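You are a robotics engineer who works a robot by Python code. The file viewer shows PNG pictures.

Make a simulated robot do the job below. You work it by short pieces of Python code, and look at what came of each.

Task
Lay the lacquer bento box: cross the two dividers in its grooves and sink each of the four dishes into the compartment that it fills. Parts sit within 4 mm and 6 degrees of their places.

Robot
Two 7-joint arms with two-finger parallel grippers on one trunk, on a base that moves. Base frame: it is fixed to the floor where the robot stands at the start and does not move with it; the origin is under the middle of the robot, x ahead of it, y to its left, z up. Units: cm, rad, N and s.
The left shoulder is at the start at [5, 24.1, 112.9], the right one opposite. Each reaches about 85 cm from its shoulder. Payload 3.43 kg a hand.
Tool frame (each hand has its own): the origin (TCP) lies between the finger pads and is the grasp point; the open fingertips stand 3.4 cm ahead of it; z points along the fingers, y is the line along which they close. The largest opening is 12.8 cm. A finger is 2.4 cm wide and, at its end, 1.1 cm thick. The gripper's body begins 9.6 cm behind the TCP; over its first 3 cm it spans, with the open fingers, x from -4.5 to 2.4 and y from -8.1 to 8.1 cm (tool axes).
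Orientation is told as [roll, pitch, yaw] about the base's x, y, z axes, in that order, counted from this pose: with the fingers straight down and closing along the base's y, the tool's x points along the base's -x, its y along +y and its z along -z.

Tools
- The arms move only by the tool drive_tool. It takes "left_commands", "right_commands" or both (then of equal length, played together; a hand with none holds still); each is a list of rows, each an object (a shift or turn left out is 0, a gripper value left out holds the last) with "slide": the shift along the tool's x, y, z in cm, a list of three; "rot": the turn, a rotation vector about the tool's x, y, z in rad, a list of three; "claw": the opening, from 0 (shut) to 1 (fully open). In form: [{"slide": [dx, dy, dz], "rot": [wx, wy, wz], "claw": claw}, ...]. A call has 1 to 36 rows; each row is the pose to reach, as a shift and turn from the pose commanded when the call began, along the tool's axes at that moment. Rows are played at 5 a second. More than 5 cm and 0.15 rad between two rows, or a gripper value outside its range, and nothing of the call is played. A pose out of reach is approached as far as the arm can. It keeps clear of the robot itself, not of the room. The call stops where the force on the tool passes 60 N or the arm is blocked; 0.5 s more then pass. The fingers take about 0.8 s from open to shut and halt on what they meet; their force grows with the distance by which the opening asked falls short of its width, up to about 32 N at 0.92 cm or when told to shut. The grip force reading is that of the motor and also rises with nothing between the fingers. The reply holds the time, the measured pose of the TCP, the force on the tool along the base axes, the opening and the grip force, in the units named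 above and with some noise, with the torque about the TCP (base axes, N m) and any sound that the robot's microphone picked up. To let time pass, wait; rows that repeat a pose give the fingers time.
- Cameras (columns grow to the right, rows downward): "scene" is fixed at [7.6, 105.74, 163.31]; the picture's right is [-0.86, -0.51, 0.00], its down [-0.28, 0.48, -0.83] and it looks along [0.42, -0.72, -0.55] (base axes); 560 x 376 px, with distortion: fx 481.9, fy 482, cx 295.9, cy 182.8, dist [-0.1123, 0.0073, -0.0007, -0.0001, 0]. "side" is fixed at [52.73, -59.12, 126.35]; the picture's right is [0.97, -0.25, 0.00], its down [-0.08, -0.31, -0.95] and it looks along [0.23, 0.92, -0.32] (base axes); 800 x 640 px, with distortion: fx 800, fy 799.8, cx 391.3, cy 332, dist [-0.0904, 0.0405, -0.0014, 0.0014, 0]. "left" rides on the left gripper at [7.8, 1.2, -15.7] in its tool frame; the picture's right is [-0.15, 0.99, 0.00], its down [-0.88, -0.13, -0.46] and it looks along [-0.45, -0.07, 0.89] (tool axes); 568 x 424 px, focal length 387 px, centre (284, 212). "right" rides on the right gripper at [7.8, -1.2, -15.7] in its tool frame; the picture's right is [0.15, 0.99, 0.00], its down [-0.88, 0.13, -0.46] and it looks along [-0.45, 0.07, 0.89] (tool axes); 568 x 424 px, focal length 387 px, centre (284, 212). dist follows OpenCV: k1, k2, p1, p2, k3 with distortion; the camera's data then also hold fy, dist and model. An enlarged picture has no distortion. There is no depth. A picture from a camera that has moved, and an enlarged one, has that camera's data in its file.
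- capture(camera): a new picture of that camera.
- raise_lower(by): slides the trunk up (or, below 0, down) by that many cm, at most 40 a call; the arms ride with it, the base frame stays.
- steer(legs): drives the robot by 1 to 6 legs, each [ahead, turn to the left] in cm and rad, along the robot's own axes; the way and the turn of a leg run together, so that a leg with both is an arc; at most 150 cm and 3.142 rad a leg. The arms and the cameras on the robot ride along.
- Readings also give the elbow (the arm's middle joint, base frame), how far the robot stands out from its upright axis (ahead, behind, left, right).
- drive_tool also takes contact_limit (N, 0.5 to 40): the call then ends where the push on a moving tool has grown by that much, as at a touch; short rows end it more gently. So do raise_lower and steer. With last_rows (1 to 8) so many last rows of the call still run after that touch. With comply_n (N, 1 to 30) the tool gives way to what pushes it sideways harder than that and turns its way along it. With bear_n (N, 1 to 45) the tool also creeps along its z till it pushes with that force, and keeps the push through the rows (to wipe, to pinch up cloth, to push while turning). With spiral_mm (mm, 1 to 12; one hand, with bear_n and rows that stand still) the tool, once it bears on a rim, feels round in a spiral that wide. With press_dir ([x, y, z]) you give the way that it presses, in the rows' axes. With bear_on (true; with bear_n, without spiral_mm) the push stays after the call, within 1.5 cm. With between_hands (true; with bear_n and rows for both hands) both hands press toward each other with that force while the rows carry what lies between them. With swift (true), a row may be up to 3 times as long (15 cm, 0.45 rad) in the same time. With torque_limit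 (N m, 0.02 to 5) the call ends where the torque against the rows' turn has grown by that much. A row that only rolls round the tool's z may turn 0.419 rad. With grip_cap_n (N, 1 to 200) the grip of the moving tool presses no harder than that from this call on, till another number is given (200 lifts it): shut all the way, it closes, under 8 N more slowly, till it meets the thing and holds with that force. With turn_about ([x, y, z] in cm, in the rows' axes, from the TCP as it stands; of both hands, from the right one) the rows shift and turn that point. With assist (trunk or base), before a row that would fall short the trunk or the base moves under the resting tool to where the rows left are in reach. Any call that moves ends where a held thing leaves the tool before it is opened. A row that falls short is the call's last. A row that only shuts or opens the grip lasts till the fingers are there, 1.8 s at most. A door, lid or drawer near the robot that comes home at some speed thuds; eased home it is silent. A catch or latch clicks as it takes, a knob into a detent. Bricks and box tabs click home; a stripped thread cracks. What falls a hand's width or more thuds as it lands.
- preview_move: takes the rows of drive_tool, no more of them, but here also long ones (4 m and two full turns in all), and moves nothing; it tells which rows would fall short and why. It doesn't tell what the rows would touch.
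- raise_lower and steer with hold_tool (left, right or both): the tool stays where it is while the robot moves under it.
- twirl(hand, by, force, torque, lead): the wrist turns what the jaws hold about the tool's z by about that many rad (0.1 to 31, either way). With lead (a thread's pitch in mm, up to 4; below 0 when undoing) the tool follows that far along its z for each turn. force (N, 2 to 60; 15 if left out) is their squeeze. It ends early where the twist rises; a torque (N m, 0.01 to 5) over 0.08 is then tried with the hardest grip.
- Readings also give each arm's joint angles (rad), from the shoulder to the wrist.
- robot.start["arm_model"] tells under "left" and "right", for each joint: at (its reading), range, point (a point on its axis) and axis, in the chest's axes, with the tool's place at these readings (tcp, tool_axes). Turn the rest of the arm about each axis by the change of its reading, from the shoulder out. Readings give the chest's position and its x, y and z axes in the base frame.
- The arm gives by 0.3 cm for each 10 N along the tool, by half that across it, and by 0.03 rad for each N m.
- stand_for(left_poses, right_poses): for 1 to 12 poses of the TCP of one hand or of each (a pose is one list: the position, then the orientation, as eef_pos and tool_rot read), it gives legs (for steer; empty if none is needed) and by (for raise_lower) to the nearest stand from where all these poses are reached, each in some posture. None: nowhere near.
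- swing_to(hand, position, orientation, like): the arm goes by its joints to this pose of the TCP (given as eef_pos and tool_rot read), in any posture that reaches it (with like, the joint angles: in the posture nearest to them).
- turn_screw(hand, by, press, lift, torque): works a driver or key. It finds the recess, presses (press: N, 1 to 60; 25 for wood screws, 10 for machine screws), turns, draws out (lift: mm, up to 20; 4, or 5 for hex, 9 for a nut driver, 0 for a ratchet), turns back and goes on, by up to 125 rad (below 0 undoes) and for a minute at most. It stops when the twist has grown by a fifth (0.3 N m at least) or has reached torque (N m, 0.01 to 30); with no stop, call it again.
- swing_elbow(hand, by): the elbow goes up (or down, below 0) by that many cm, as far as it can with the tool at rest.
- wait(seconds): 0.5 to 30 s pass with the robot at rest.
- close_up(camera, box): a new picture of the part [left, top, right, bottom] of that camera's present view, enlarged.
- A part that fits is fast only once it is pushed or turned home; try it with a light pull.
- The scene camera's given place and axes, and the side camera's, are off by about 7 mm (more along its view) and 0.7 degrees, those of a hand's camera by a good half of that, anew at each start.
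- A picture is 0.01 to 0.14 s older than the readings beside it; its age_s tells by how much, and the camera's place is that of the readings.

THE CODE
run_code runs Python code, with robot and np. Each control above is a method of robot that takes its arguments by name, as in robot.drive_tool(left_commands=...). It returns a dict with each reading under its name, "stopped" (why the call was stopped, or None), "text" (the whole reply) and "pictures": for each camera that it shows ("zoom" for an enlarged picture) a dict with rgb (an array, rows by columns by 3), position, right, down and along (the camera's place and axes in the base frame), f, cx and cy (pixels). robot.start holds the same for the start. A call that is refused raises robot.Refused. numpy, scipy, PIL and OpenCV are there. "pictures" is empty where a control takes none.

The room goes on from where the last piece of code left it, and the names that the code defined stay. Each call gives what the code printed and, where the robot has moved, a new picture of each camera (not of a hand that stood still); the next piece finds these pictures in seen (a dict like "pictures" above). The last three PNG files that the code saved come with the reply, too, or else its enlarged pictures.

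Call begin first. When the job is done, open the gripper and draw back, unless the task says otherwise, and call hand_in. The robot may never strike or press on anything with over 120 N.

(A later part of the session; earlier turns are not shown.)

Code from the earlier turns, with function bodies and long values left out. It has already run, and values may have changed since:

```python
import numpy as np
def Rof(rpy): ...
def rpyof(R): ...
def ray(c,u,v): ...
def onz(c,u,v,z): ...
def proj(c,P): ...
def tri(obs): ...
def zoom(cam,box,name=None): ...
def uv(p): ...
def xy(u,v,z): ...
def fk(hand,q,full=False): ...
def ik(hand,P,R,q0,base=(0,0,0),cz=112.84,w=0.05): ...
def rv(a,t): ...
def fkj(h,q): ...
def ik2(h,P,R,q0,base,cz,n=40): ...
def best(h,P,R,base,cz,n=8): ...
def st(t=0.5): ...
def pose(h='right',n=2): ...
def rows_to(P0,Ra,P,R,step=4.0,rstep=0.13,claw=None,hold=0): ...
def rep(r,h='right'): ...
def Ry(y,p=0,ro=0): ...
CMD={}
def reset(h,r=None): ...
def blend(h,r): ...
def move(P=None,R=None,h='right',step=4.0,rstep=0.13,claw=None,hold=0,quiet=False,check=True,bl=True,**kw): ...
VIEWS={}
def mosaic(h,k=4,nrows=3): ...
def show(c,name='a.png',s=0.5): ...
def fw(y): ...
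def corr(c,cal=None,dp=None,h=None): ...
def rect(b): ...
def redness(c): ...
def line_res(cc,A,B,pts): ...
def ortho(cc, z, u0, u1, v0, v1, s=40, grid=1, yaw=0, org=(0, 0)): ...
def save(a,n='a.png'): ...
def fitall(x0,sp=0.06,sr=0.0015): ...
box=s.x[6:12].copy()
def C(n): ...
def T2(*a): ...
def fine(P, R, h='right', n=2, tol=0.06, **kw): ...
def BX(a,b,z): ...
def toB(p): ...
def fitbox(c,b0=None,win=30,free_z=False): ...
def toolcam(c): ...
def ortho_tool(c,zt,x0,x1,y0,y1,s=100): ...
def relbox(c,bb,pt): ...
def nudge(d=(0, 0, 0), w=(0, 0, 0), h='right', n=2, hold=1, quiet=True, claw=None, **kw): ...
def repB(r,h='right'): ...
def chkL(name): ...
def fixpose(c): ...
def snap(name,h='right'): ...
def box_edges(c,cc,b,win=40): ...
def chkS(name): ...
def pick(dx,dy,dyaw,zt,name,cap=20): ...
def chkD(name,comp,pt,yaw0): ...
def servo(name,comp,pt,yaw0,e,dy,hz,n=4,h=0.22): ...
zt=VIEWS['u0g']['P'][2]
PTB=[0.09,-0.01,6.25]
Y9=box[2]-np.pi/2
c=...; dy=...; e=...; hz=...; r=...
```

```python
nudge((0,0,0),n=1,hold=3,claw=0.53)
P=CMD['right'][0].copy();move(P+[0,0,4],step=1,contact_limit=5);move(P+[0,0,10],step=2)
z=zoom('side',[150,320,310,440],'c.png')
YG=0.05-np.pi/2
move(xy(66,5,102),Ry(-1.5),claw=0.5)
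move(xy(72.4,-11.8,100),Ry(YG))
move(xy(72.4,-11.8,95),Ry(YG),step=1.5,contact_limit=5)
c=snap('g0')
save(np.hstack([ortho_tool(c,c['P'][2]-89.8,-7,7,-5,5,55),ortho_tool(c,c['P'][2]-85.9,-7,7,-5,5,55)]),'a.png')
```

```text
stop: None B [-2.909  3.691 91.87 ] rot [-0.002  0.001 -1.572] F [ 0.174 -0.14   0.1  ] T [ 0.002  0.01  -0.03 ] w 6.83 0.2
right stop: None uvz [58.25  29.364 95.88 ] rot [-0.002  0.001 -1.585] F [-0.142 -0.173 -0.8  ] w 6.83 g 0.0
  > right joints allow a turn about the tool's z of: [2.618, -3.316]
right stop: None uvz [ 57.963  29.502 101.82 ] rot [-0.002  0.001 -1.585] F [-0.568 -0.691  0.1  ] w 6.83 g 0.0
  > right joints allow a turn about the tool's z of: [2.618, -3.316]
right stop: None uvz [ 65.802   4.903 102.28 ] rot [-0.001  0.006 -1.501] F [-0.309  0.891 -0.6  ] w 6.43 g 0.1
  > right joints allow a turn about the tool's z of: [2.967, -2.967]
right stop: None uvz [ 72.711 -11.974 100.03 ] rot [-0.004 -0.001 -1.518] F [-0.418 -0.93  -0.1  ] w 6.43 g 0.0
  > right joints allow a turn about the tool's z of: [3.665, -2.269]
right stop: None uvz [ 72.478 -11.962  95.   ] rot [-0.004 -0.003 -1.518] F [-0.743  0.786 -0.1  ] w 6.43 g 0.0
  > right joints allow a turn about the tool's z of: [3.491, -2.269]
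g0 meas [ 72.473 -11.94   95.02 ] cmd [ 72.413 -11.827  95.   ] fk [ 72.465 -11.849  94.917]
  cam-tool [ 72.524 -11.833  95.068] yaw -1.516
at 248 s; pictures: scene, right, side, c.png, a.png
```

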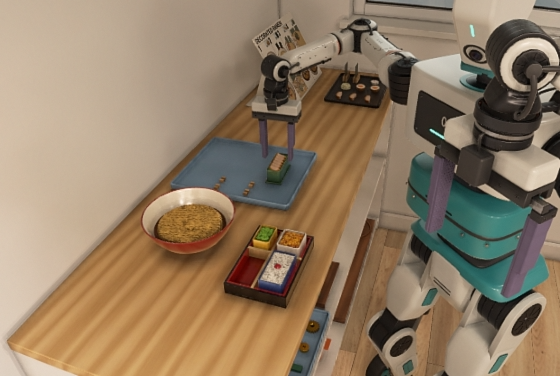

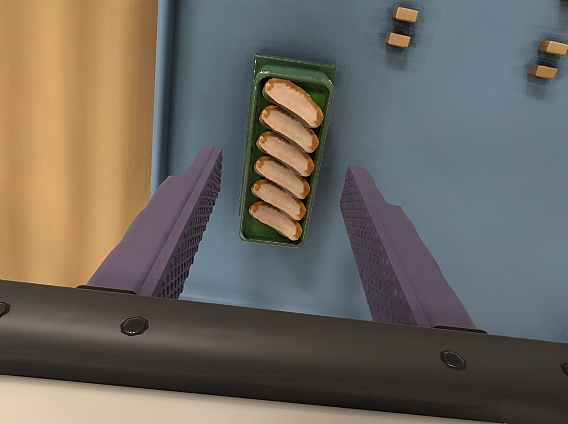

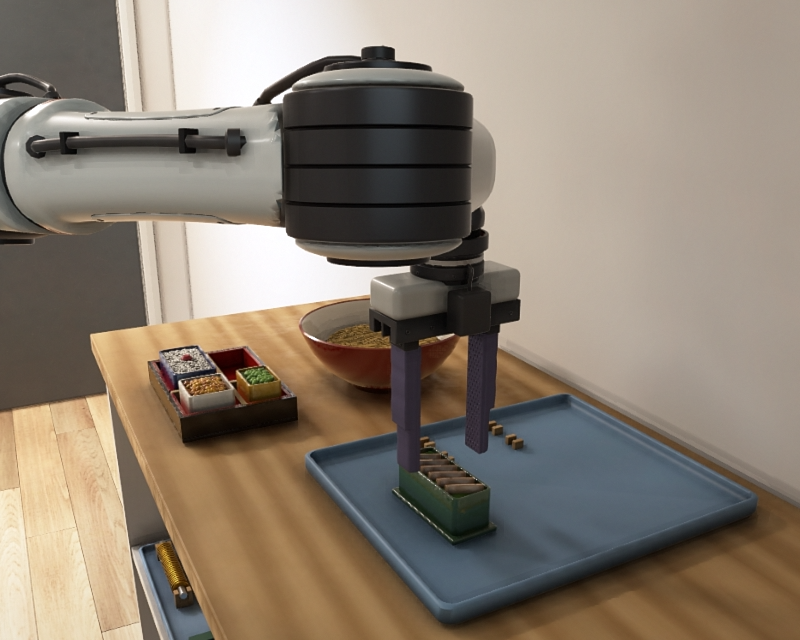

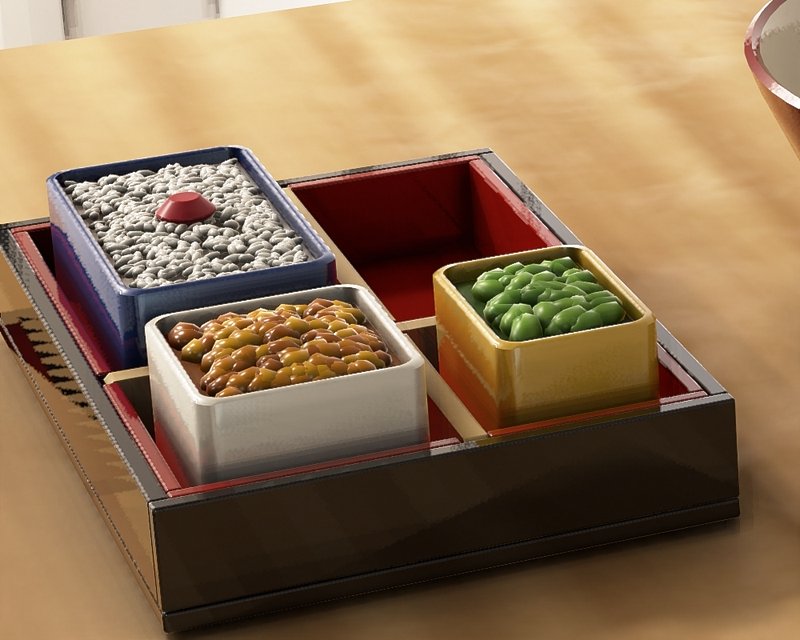

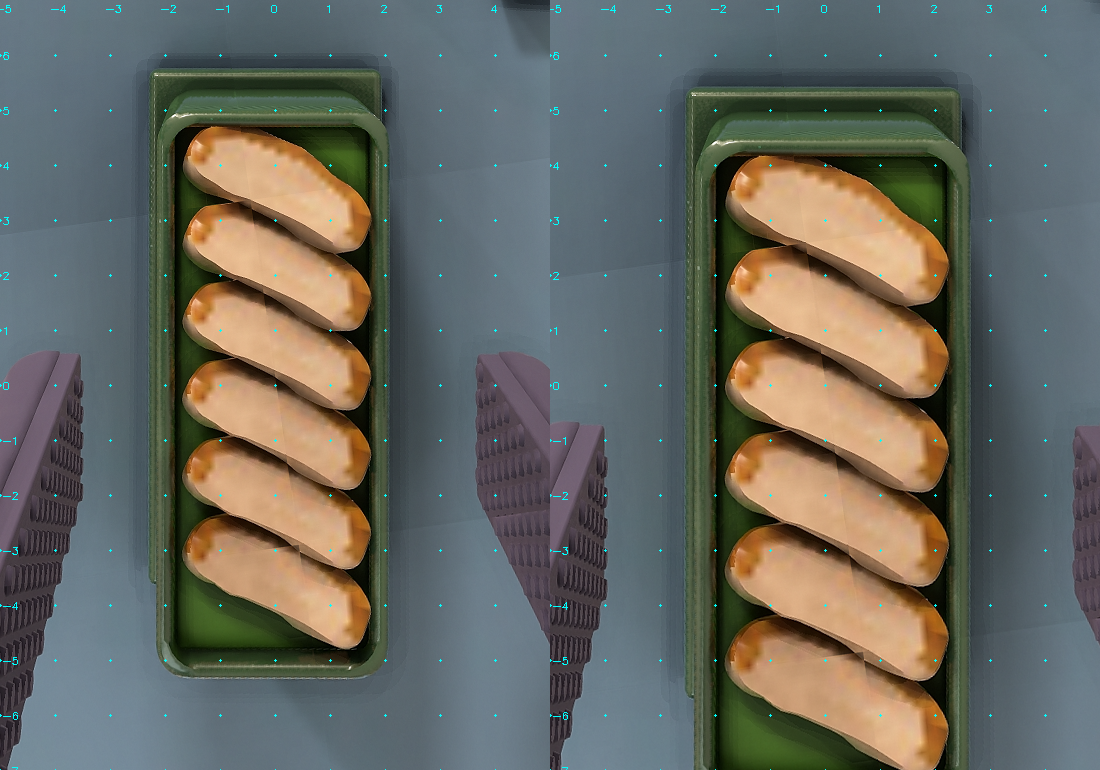

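```python
c=pick(-0.12,-0.04,0.0,92.0,'g0',cap=28)
zt=VIEWS['g0g']['P'][2];print(zt)
save(np.hstack([ortho_tool(c,zt-89.8,-6,6.5,-4,4,70),ortho_tool(c,zt-85.9,-6,6.5,-4,4,70)]),'a.png')
```

```text
right stop: None uvz [ 72.318 -11.853  91.9  ] rot [-0.003 -0.001 -1.518] F [-0.195  0.045 -0.4  ] w 6.43 g 0.0
  > right joints allow a turn about the tool's z of: [3.491, -2.269]
right stop: None uvz [ 72.328 -11.856  91.89 ] rot [-0.003 -0.001 -1.518] F [-0.9    0.103  0.   ] w 4.11 g 25.1
  > right joints allow a turn about the tool's z of: [3.491, -2.269]
g0g meas [ 72.328 -11.856  91.89 ] cmd [ 72.363 -11.92   91.92 ] fk [ 72.377 -11.879  91.786]
  cam-tool [ 72.275 -11.883  91.795] yaw -1.5173
right stop: None uvz [ 72.205 -11.899  93.88 ] rot [-0.003 -0.001 -1.518] F [-0.256  0.674 -2.1  ] w 4.11 g 25.2
  > right joints allow a turn about the tool's z of: [3.491, -2.269]
right stop: None uvz [ 72.534 -11.852  99.98 ] rot [-0.004 -0.001 -1.518] F [-0.315 -0.031 -1.1  ] w 4.11 g 25.3
  > right joints allow a turn about the tool's z of: [3.665, -2.269]
g0h meas [ 72.551 -11.866  99.95 ] cmd [ 72.391 -11.909  99.93 ] fk [ 72.465 -11.962  99.919]
  cam-tool [ 72.512 -11.931 100.007] yaw -1.5177
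91.79535614139535
at 256 s; pictures: scene, right, side, a.png
```

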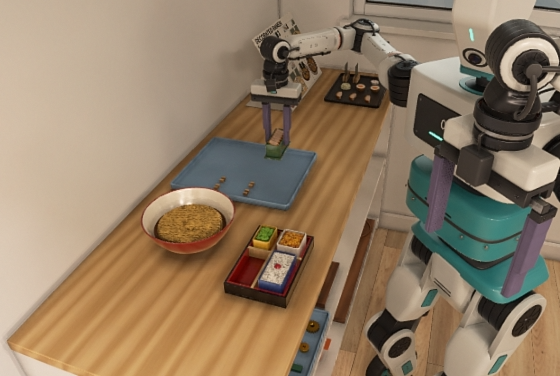

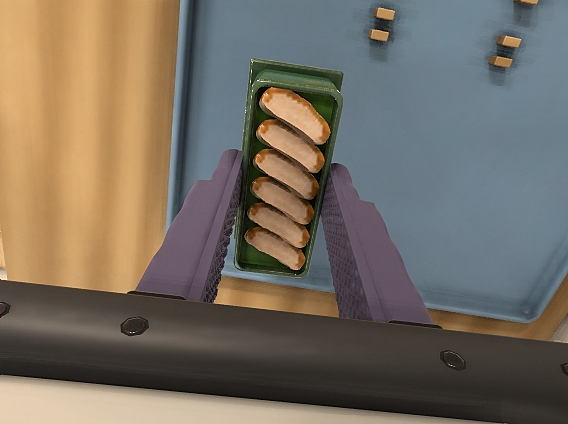

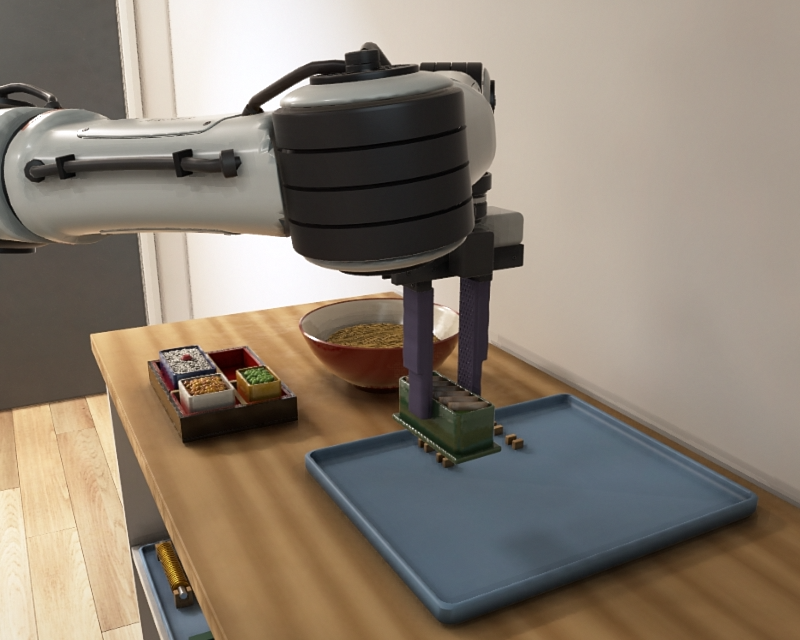

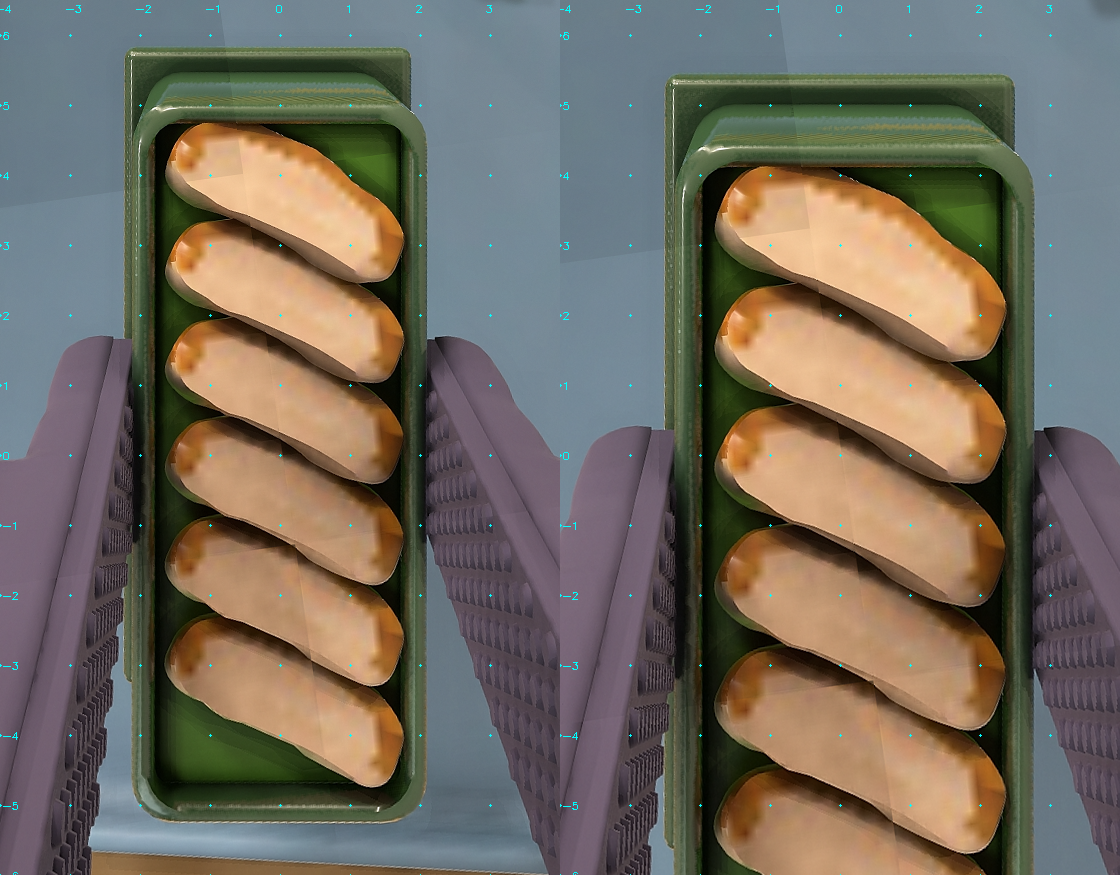

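```python
PTG=[-0.07,0.0,6.27]
move(xy(65,8,100.5),Ry(-1.55),step=2.5,rstep=0.09)
move(BX(3.58,3.9,99.5),Ry(Y9),step=2.5,rstep=0.09)
move(BX(3.58,3.9,96.8),step=1.0,contact_limit=4)
c,bb,e,dy,hz=chkD('g1','green',PTG,-np.pi/2)
nudge((0.8*e[0],0.8*e[1],0),(0,0,0.7*dy),n=1)
r=nudge((0,0,-(hz-0.4)),n=5,contact_limit=4)
c,bb,e,dy,hz=chkD('g1','green',PTG,-np.pi/2)
e,dy,hz=servo('g1','green',PTG,-np.pi/2,e,dy,hz,n=2)
c=VIEWS['g1']
save(ortho_tool(c,c['P'][2]-88.2,-7,7.5,-5,5.5,60),'c.png')
z=zoom('scene',[220,215,325,310],'b.png')
```

```text
right stop: None uvz [ 64.865   8.113 100.52 ] rot [-0.002  0.001 -1.548] F [-0.284 -0.345 -1.5  ] w 4.11 g 25.9
  > right joints allow a turn about the tool's z of: [2.793, -3.142]
right stop: None uvz [64.637 29.616 99.45 ] rot [ 0.005  0.    -1.583] F [ 0.674  0.256 -1.3  ] w 4.11 g 25.3
  > right joints allow a turn about the tool's z of: [2.793, -3.142]
right stop: None uvz [64.776 29.553 96.53 ] rot [ 0.003  0.    -1.583] F [ 0.396  0.833 -1.3  ] w 4.11 g 25.4
  > right joints allow a turn about the tool's z of: [2.793, -3.142]
g1 meas [64.763 29.587 96.57 ] cmd [64.623 29.598 96.755] fk [64.702 29.78  96.712]
  cam-tool [64.708 29.702 96.518] yaw -1.5825
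box [60.966 25.793 -0.012 88.203] [0, 2, 29, 63] res 0.08
foot [3.711 3.89  2.045] need [-0.081 -0.005] yaw -0.0004
stop: None B [ 3.572  3.859 96.64 ] rot [ 0.003  0.    -1.57 ] F [-0.293  0.063 -2.3  ] T [-0.025  0.026  0.02 ] w 4.11 24.6
stop: None B [ 3.494  3.968 94.99 ] rot [ 0.003  0.    -1.57 ] F [ 0.539  0.6   -2.3  ] T [-0.006 -0.029  0.01 ] w 4.11 25.4
g1 meas [64.497 29.678 95.02 ] cmd [64.558 29.595 95.11 ] fk [64.601 29.83  95.115]
  cam-tool [64.606 29.808 94.89 ] yaw -1.5806
box [61.039 25.852 -0.01  88.187] [0, 6, 31, 54] res 0.08
foot [3.542 3.934 0.433] need [ 0.088 -0.049] yaw -0.0001
stop: None B [ 3.663  3.9   94.91 ] rot [ 0.003  0.    -1.57 ] F [ 0.056 -0.217 -2.5  ] T [0.022 0.006 0.   ] w 4.11 24.9
g1 meas [64.685 29.604 94.91 ] cmd [64.619 29.56  94.94 ] fk [64.734 29.661 94.986]
  cam-tool [64.752 29.59  94.891] yaw -1.5811
box [61.033 25.698 -0.01  88.203] [0, 3, 29, 59] res 0.09
foot [3.7   3.879 0.417] need [-0.07   0.006] yaw 0.0004
stop: None B [ 3.6    3.986 94.8  ] rot [ 0.003  0.    -1.57 ] F [-0.489  0.105 -2.   ] T [0.002 0.01  0.03 ] w 4.11 26.0
g1 meas [64.613 29.693 94.8  ] cmd [64.57  29.565 94.782] fk [64.596 29.792 94.836]
  cam-tool [64.615 29.62  94.719] yaw -1.5814
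box [61.023 25.653 -0.011 88.248] [0, 8, 28, 57] res 0.08
foot [3.563 3.95  0.201] need [ 0.067 -0.065] yaw -0.0003
at 268 s; pictures: scene, right, side, c.png, b.png
```

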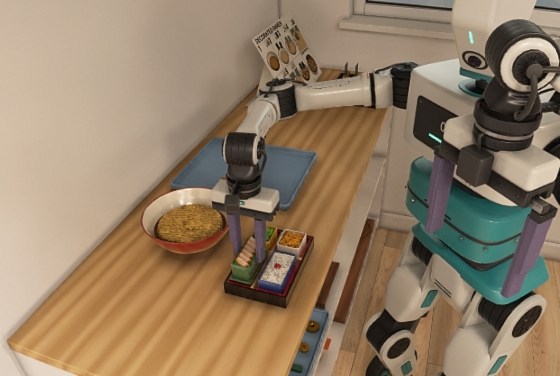

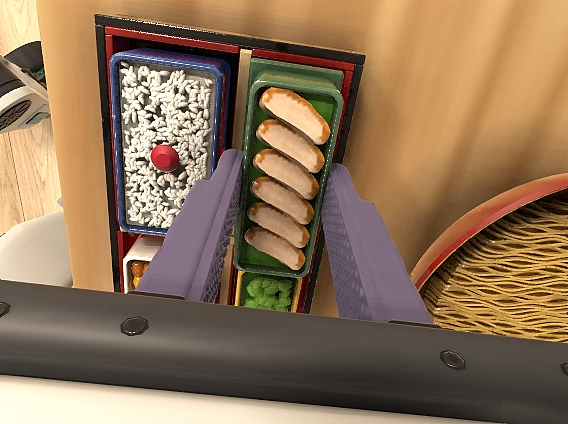

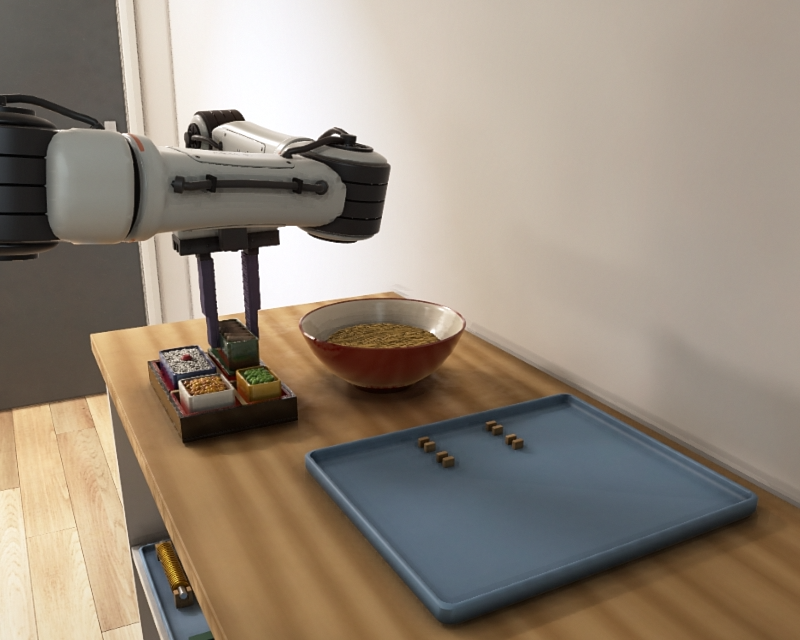

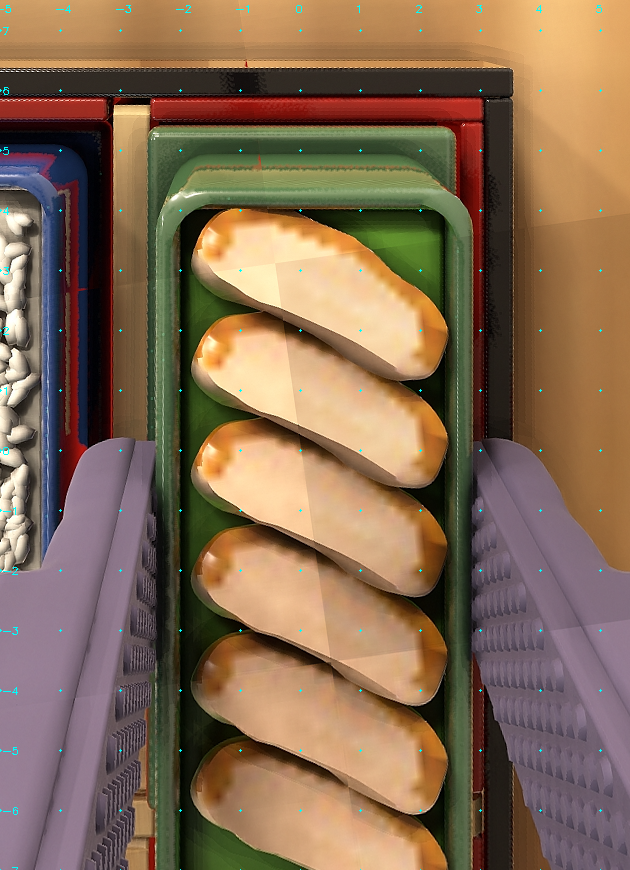

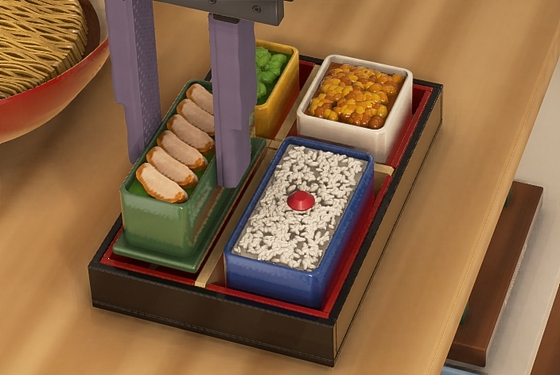

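```python
r=nudge((0.03,-0.05,-1.0),n=10,contact_limit=4)
c,bb,e,dy,hz=chkD('g2','green',PTG,-np.pi/2)
if not r['stopped']:
    r=nudge((0.5*e[0],0.5*e[1],-2.2),n=18,contact_limit=5)
    c,bb,e,dy,hz=chkD('g3','green',PTG,-np.pi/2)
z=zoom('scene',[220,215,325,310],'b.png')
z=zoom('side',[150,320,310,440],'c.png')
```

```text
stop: None B [ 3.698  3.965 93.73 ] rot [ 0.003  0.    -1.57 ] F [ 0.37  -0.182 -2.   ] T [ 0.01  -0.002  0.01 ] w 4.11 25.4
g2 meas [64.689 29.665 93.75 ] cmd [64.6   29.515 93.782] fk [64.661 29.83  93.81 ]
  cam-tool [64.667 29.669 93.702] yaw -1.5829
box [60.951 25.699 -0.013 88.278] [0, 9, 28, 52] res 0.08
foot [ 3.679  3.957 -0.846] need [-0.049 -0.072] yaw -0.0005
stop: stopped in row 19 (right hand): the force on the tool changed by as much as was asked; the commanded pose now lies on the row's line, as far along as the tool got B [ 3.507  3.842 91.8  ] rot [ 0.003  0.    -1.57 ] F [-0.328  0.378 -2.4  ] T [0.016 0.027 0.   ] w 4.11 25.5
  > stopped in row 19 (right hand): the force on the tool changed by as much as was asked; the commanded pose now lies on the row's line, as far along as the tool got
g3 meas [64.533 29.567 91.81 ] cmd [64.519 29.55  91.8  ] fk [64.672 29.647 91.925]
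  cam-tool [64.676 29.542 91.799] yaw -1.5831
box [61.056 25.702 -0.013 88.227] [0, 28, 28, 15] res 0.1
foot [ 3.587  3.821 -2.698] need [0.043 0.064] yaw -0.0002
at 276 s; pictures: scene, right, side, b.png, c.png
```

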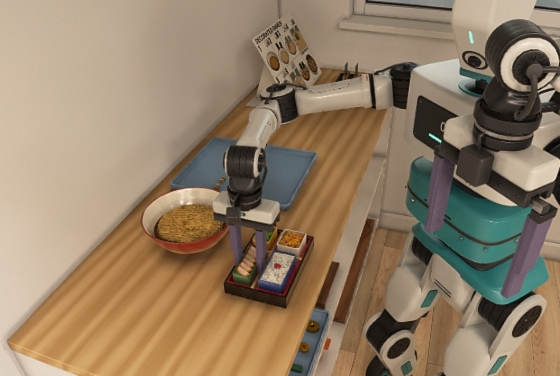

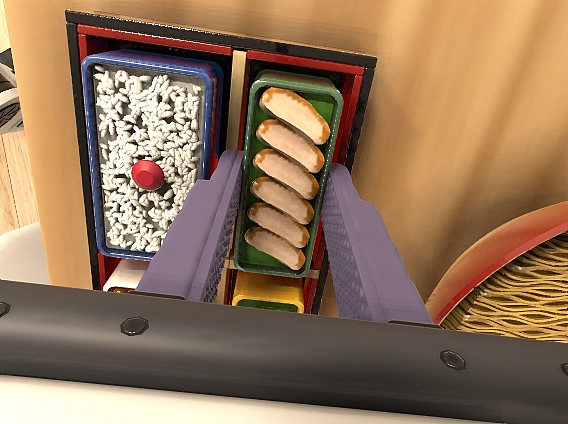

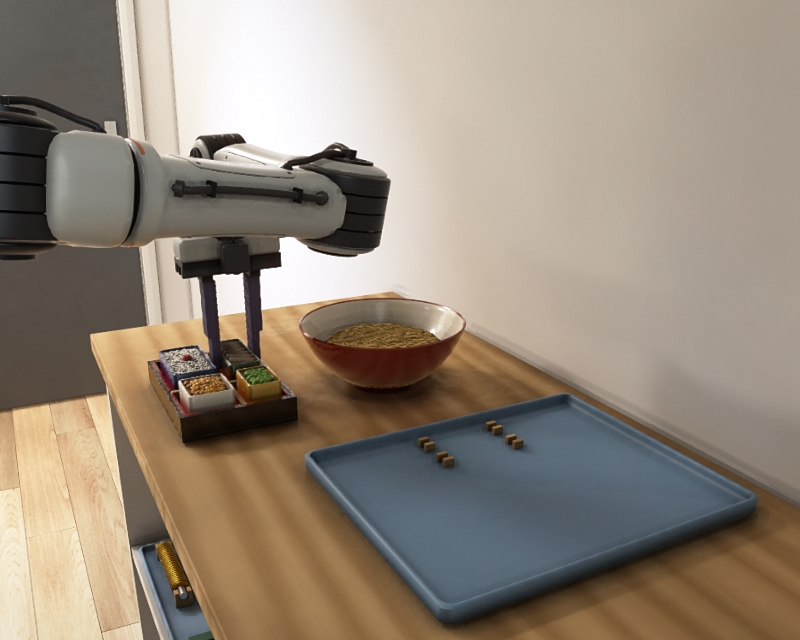

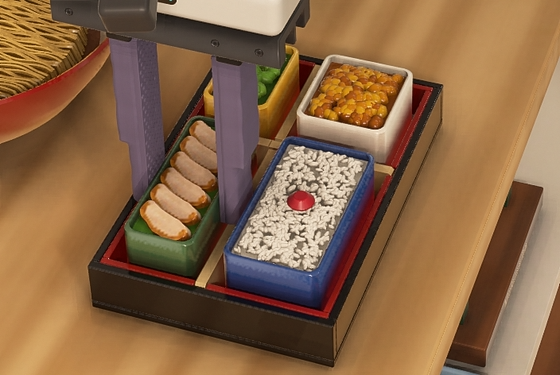

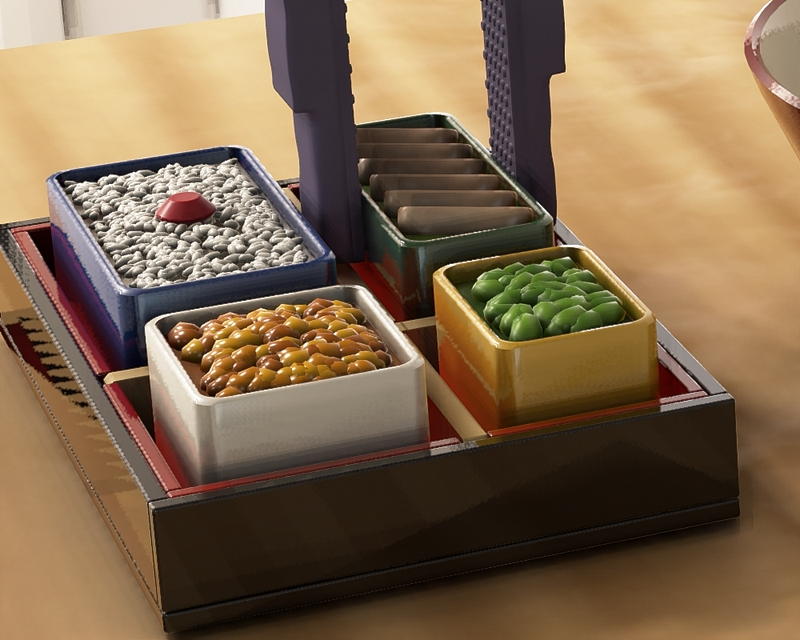

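```python
nudge((0,0,0),n=1,hold=4,claw=4.7/12.8)
r=nudge((0,0,2.5),n=8,contact_limit=3)
if not r['stopped']:
    P=CMD['right'][0].copy();move(P+[0,0,6],step=2)
    move(BX(0,3.5,107),Ry(Y9),claw=1.0,step=2)
    c=snap('f0');bb=fitbox(c,win=25);F0=bb
    save(ortho(corr(c),bb[5]+1.6,-8,8,-11.5,11.5,50,1,bb[2],bb[:2]),'a.png')
    move(BX(2,0,107),Ry(box[2]),step=2)
    c=snap('f1');bb=fitbox(c,win=25);F1=bb
    save(ortho(corr(c),bb[5]+1.6,-8,8,-11.5,11.5,50,1,bb[2],bb[:2]),'b.png')
    z=zoom('side',[150,320,310,440],'c.png')
```

```text
stop: None B [ 3.521  3.859 91.8  ] rot [ 0.003  0.    -1.57 ] F [-0.357 -0.23  -0.1  ] T [-0.014 -0.017  0.   ] w 4.72 0.1
stop: None B [ 3.364  3.842 94.27 ] rot [ 0.003  0.    -1.57 ] F [0.412 0.013 0.2  ] T [-0.027  0.016 -0.03 ] w 4.72 0.1
right stop: None uvz [ 64.465  29.717 100.37 ] rot [ 0.003  0.001 -1.583] F [ 0.382  0.323 -0.8  ] w 4.72 g 0.1
  > right joints allow a turn about the tool's z of: [2.793, -3.142]
right stop: None uvz [ 61.127  29.25  107.05 ] rot [ 0.001  0.002 -1.584] F [0.045 0.195 0.3  ] w 12.8 g 0.2
  > right joints allow a turn about the tool's z of: [2.793, -3.316]
f0 meas [ 61.138  29.257 107.04 ] cmd [ 61.047  29.251 107.017] fk [ 61.126  29.456 107.068]
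  cam-tool [ 61.115  29.399 107.007] yaw -1.5832
box [60.924 25.678 -0.012 88.273] [6, 48, 56, 65] res 0.12
right stop: None uvz [ 62.986  25.541 107.08 ] rot [ 0.004 -0.002 -0.007] F [-0.81   0.493  0.   ] w 12.8 g 0.1
  > right joints allow a turn about the tool's z of: [4.363, -1.571]
f1 meas [ 62.969  25.555 107.06 ] cmd [ 62.969  25.681 107.02 ] fk [ 62.991  25.539 107.109]
  cam-tool [ 62.869  25.654 107.089] yaw -0.0074
box [60.939 25.676 -0.01  88.307] [12, 41, 64, 12] res 0.13
at 285 s; pictures: scene, right, side, a.png, b.png, c.png
```

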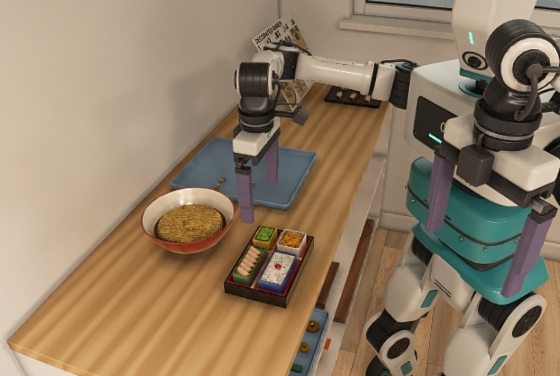

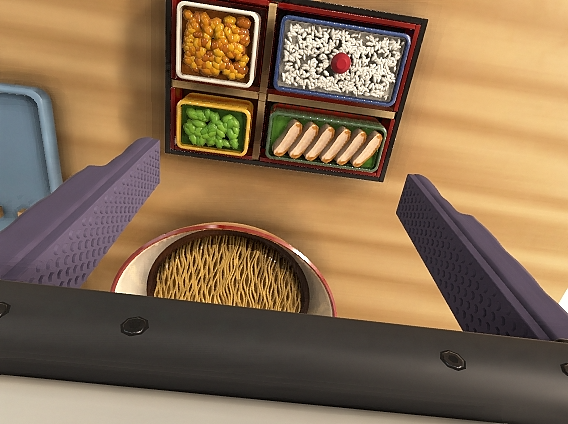

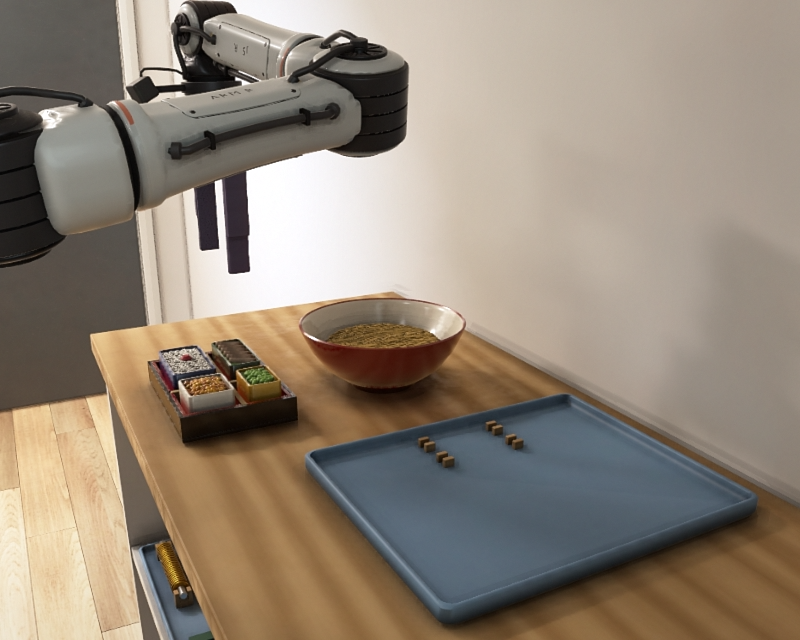

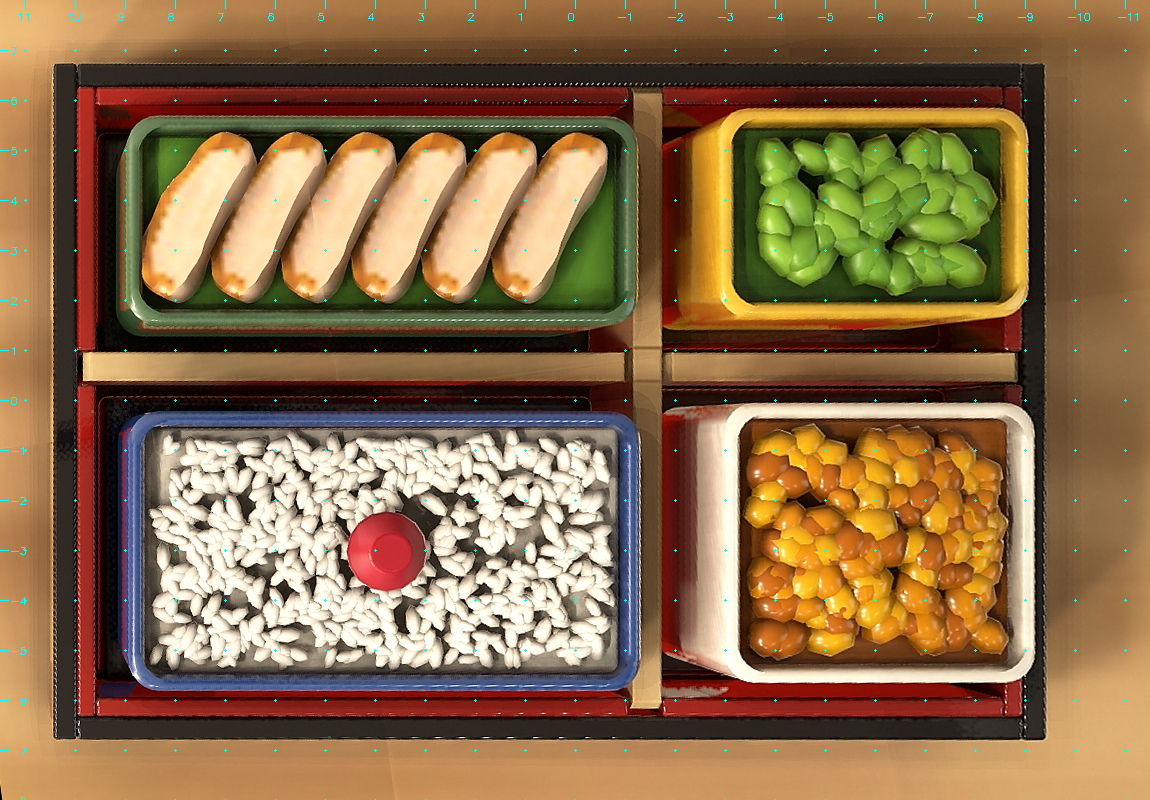

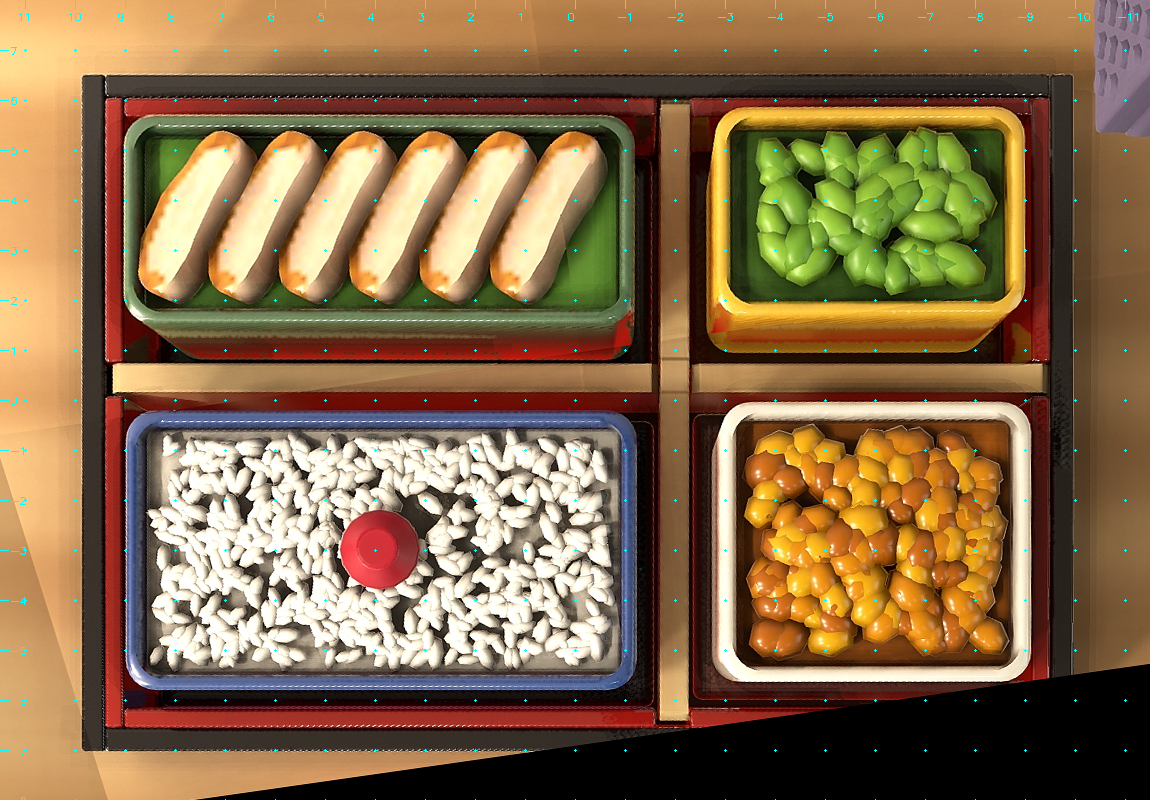

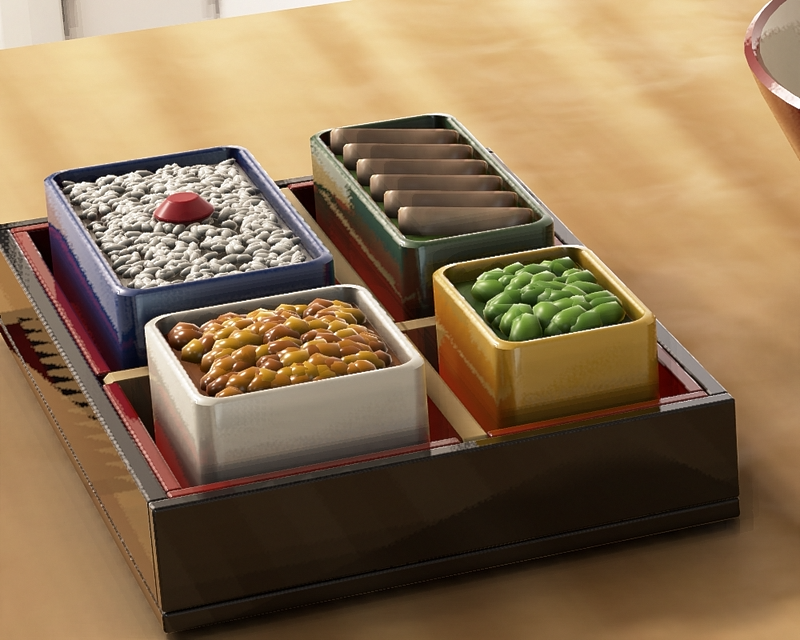

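```python
move(xy(52,27,114),Ry(0.6),step=3)
st(2)
z=zoom('scene',[220,215,325,310],'b.png')
z=zoom('side',[150,320,310,440],'c.png')
```

```text
right stop: None uvz [ 52.222  27.051 114.18 ] rot [-0.004 -0.003  0.599] F [-0.713  0.471 -0.7  ] w 12.8 g 0.2
  > right joints allow a turn about the tool's z of: [5.236, -1.396]
at 289 s; pictures: scene, right, side, b.png, c.png
```

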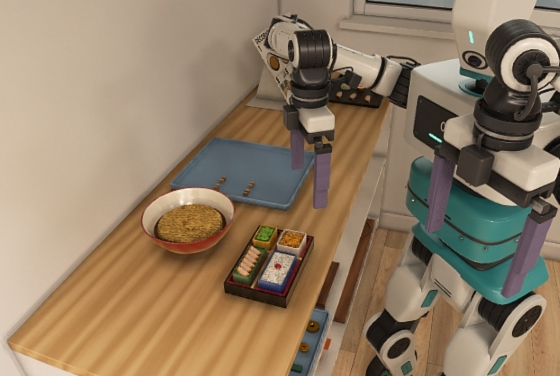

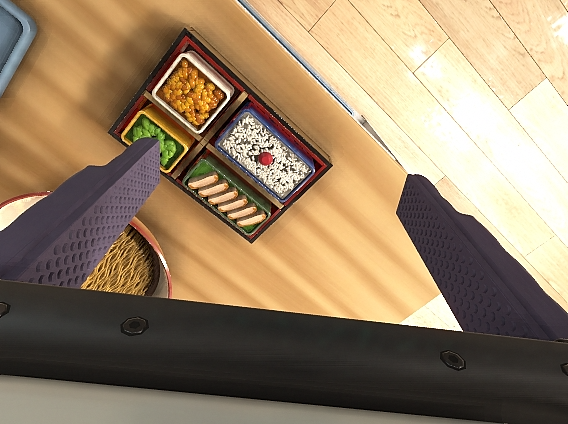

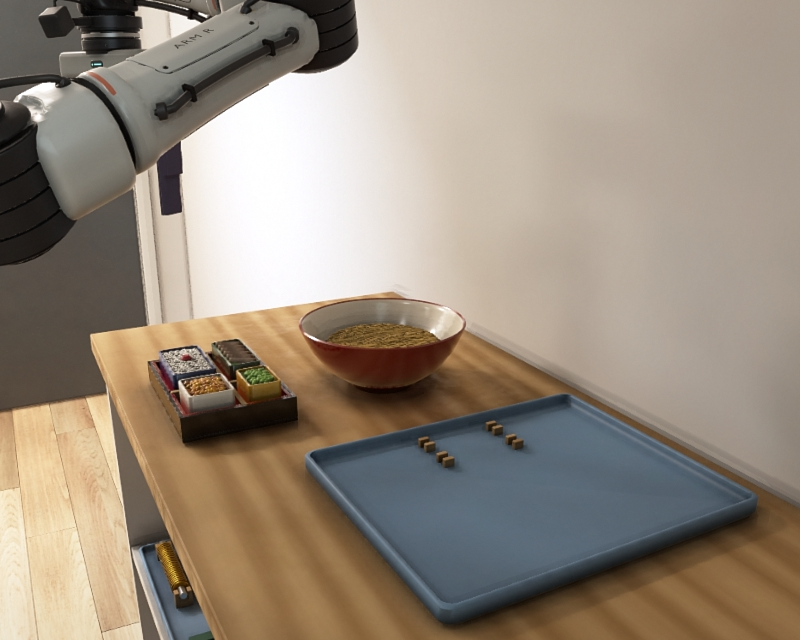

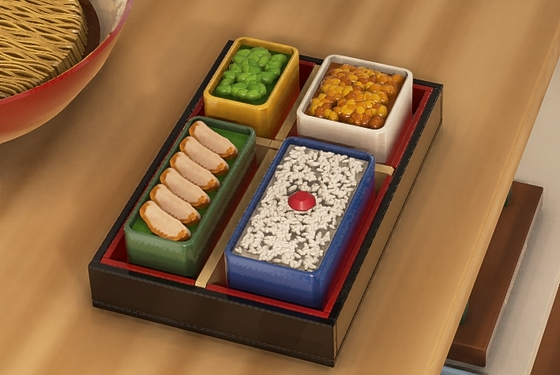

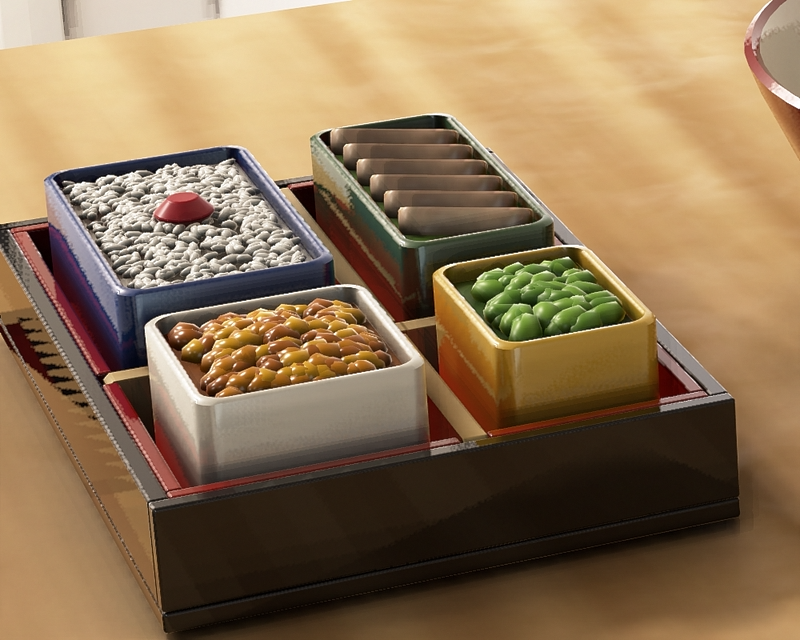

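Request:
hand_in()

```text
Handed in.
```

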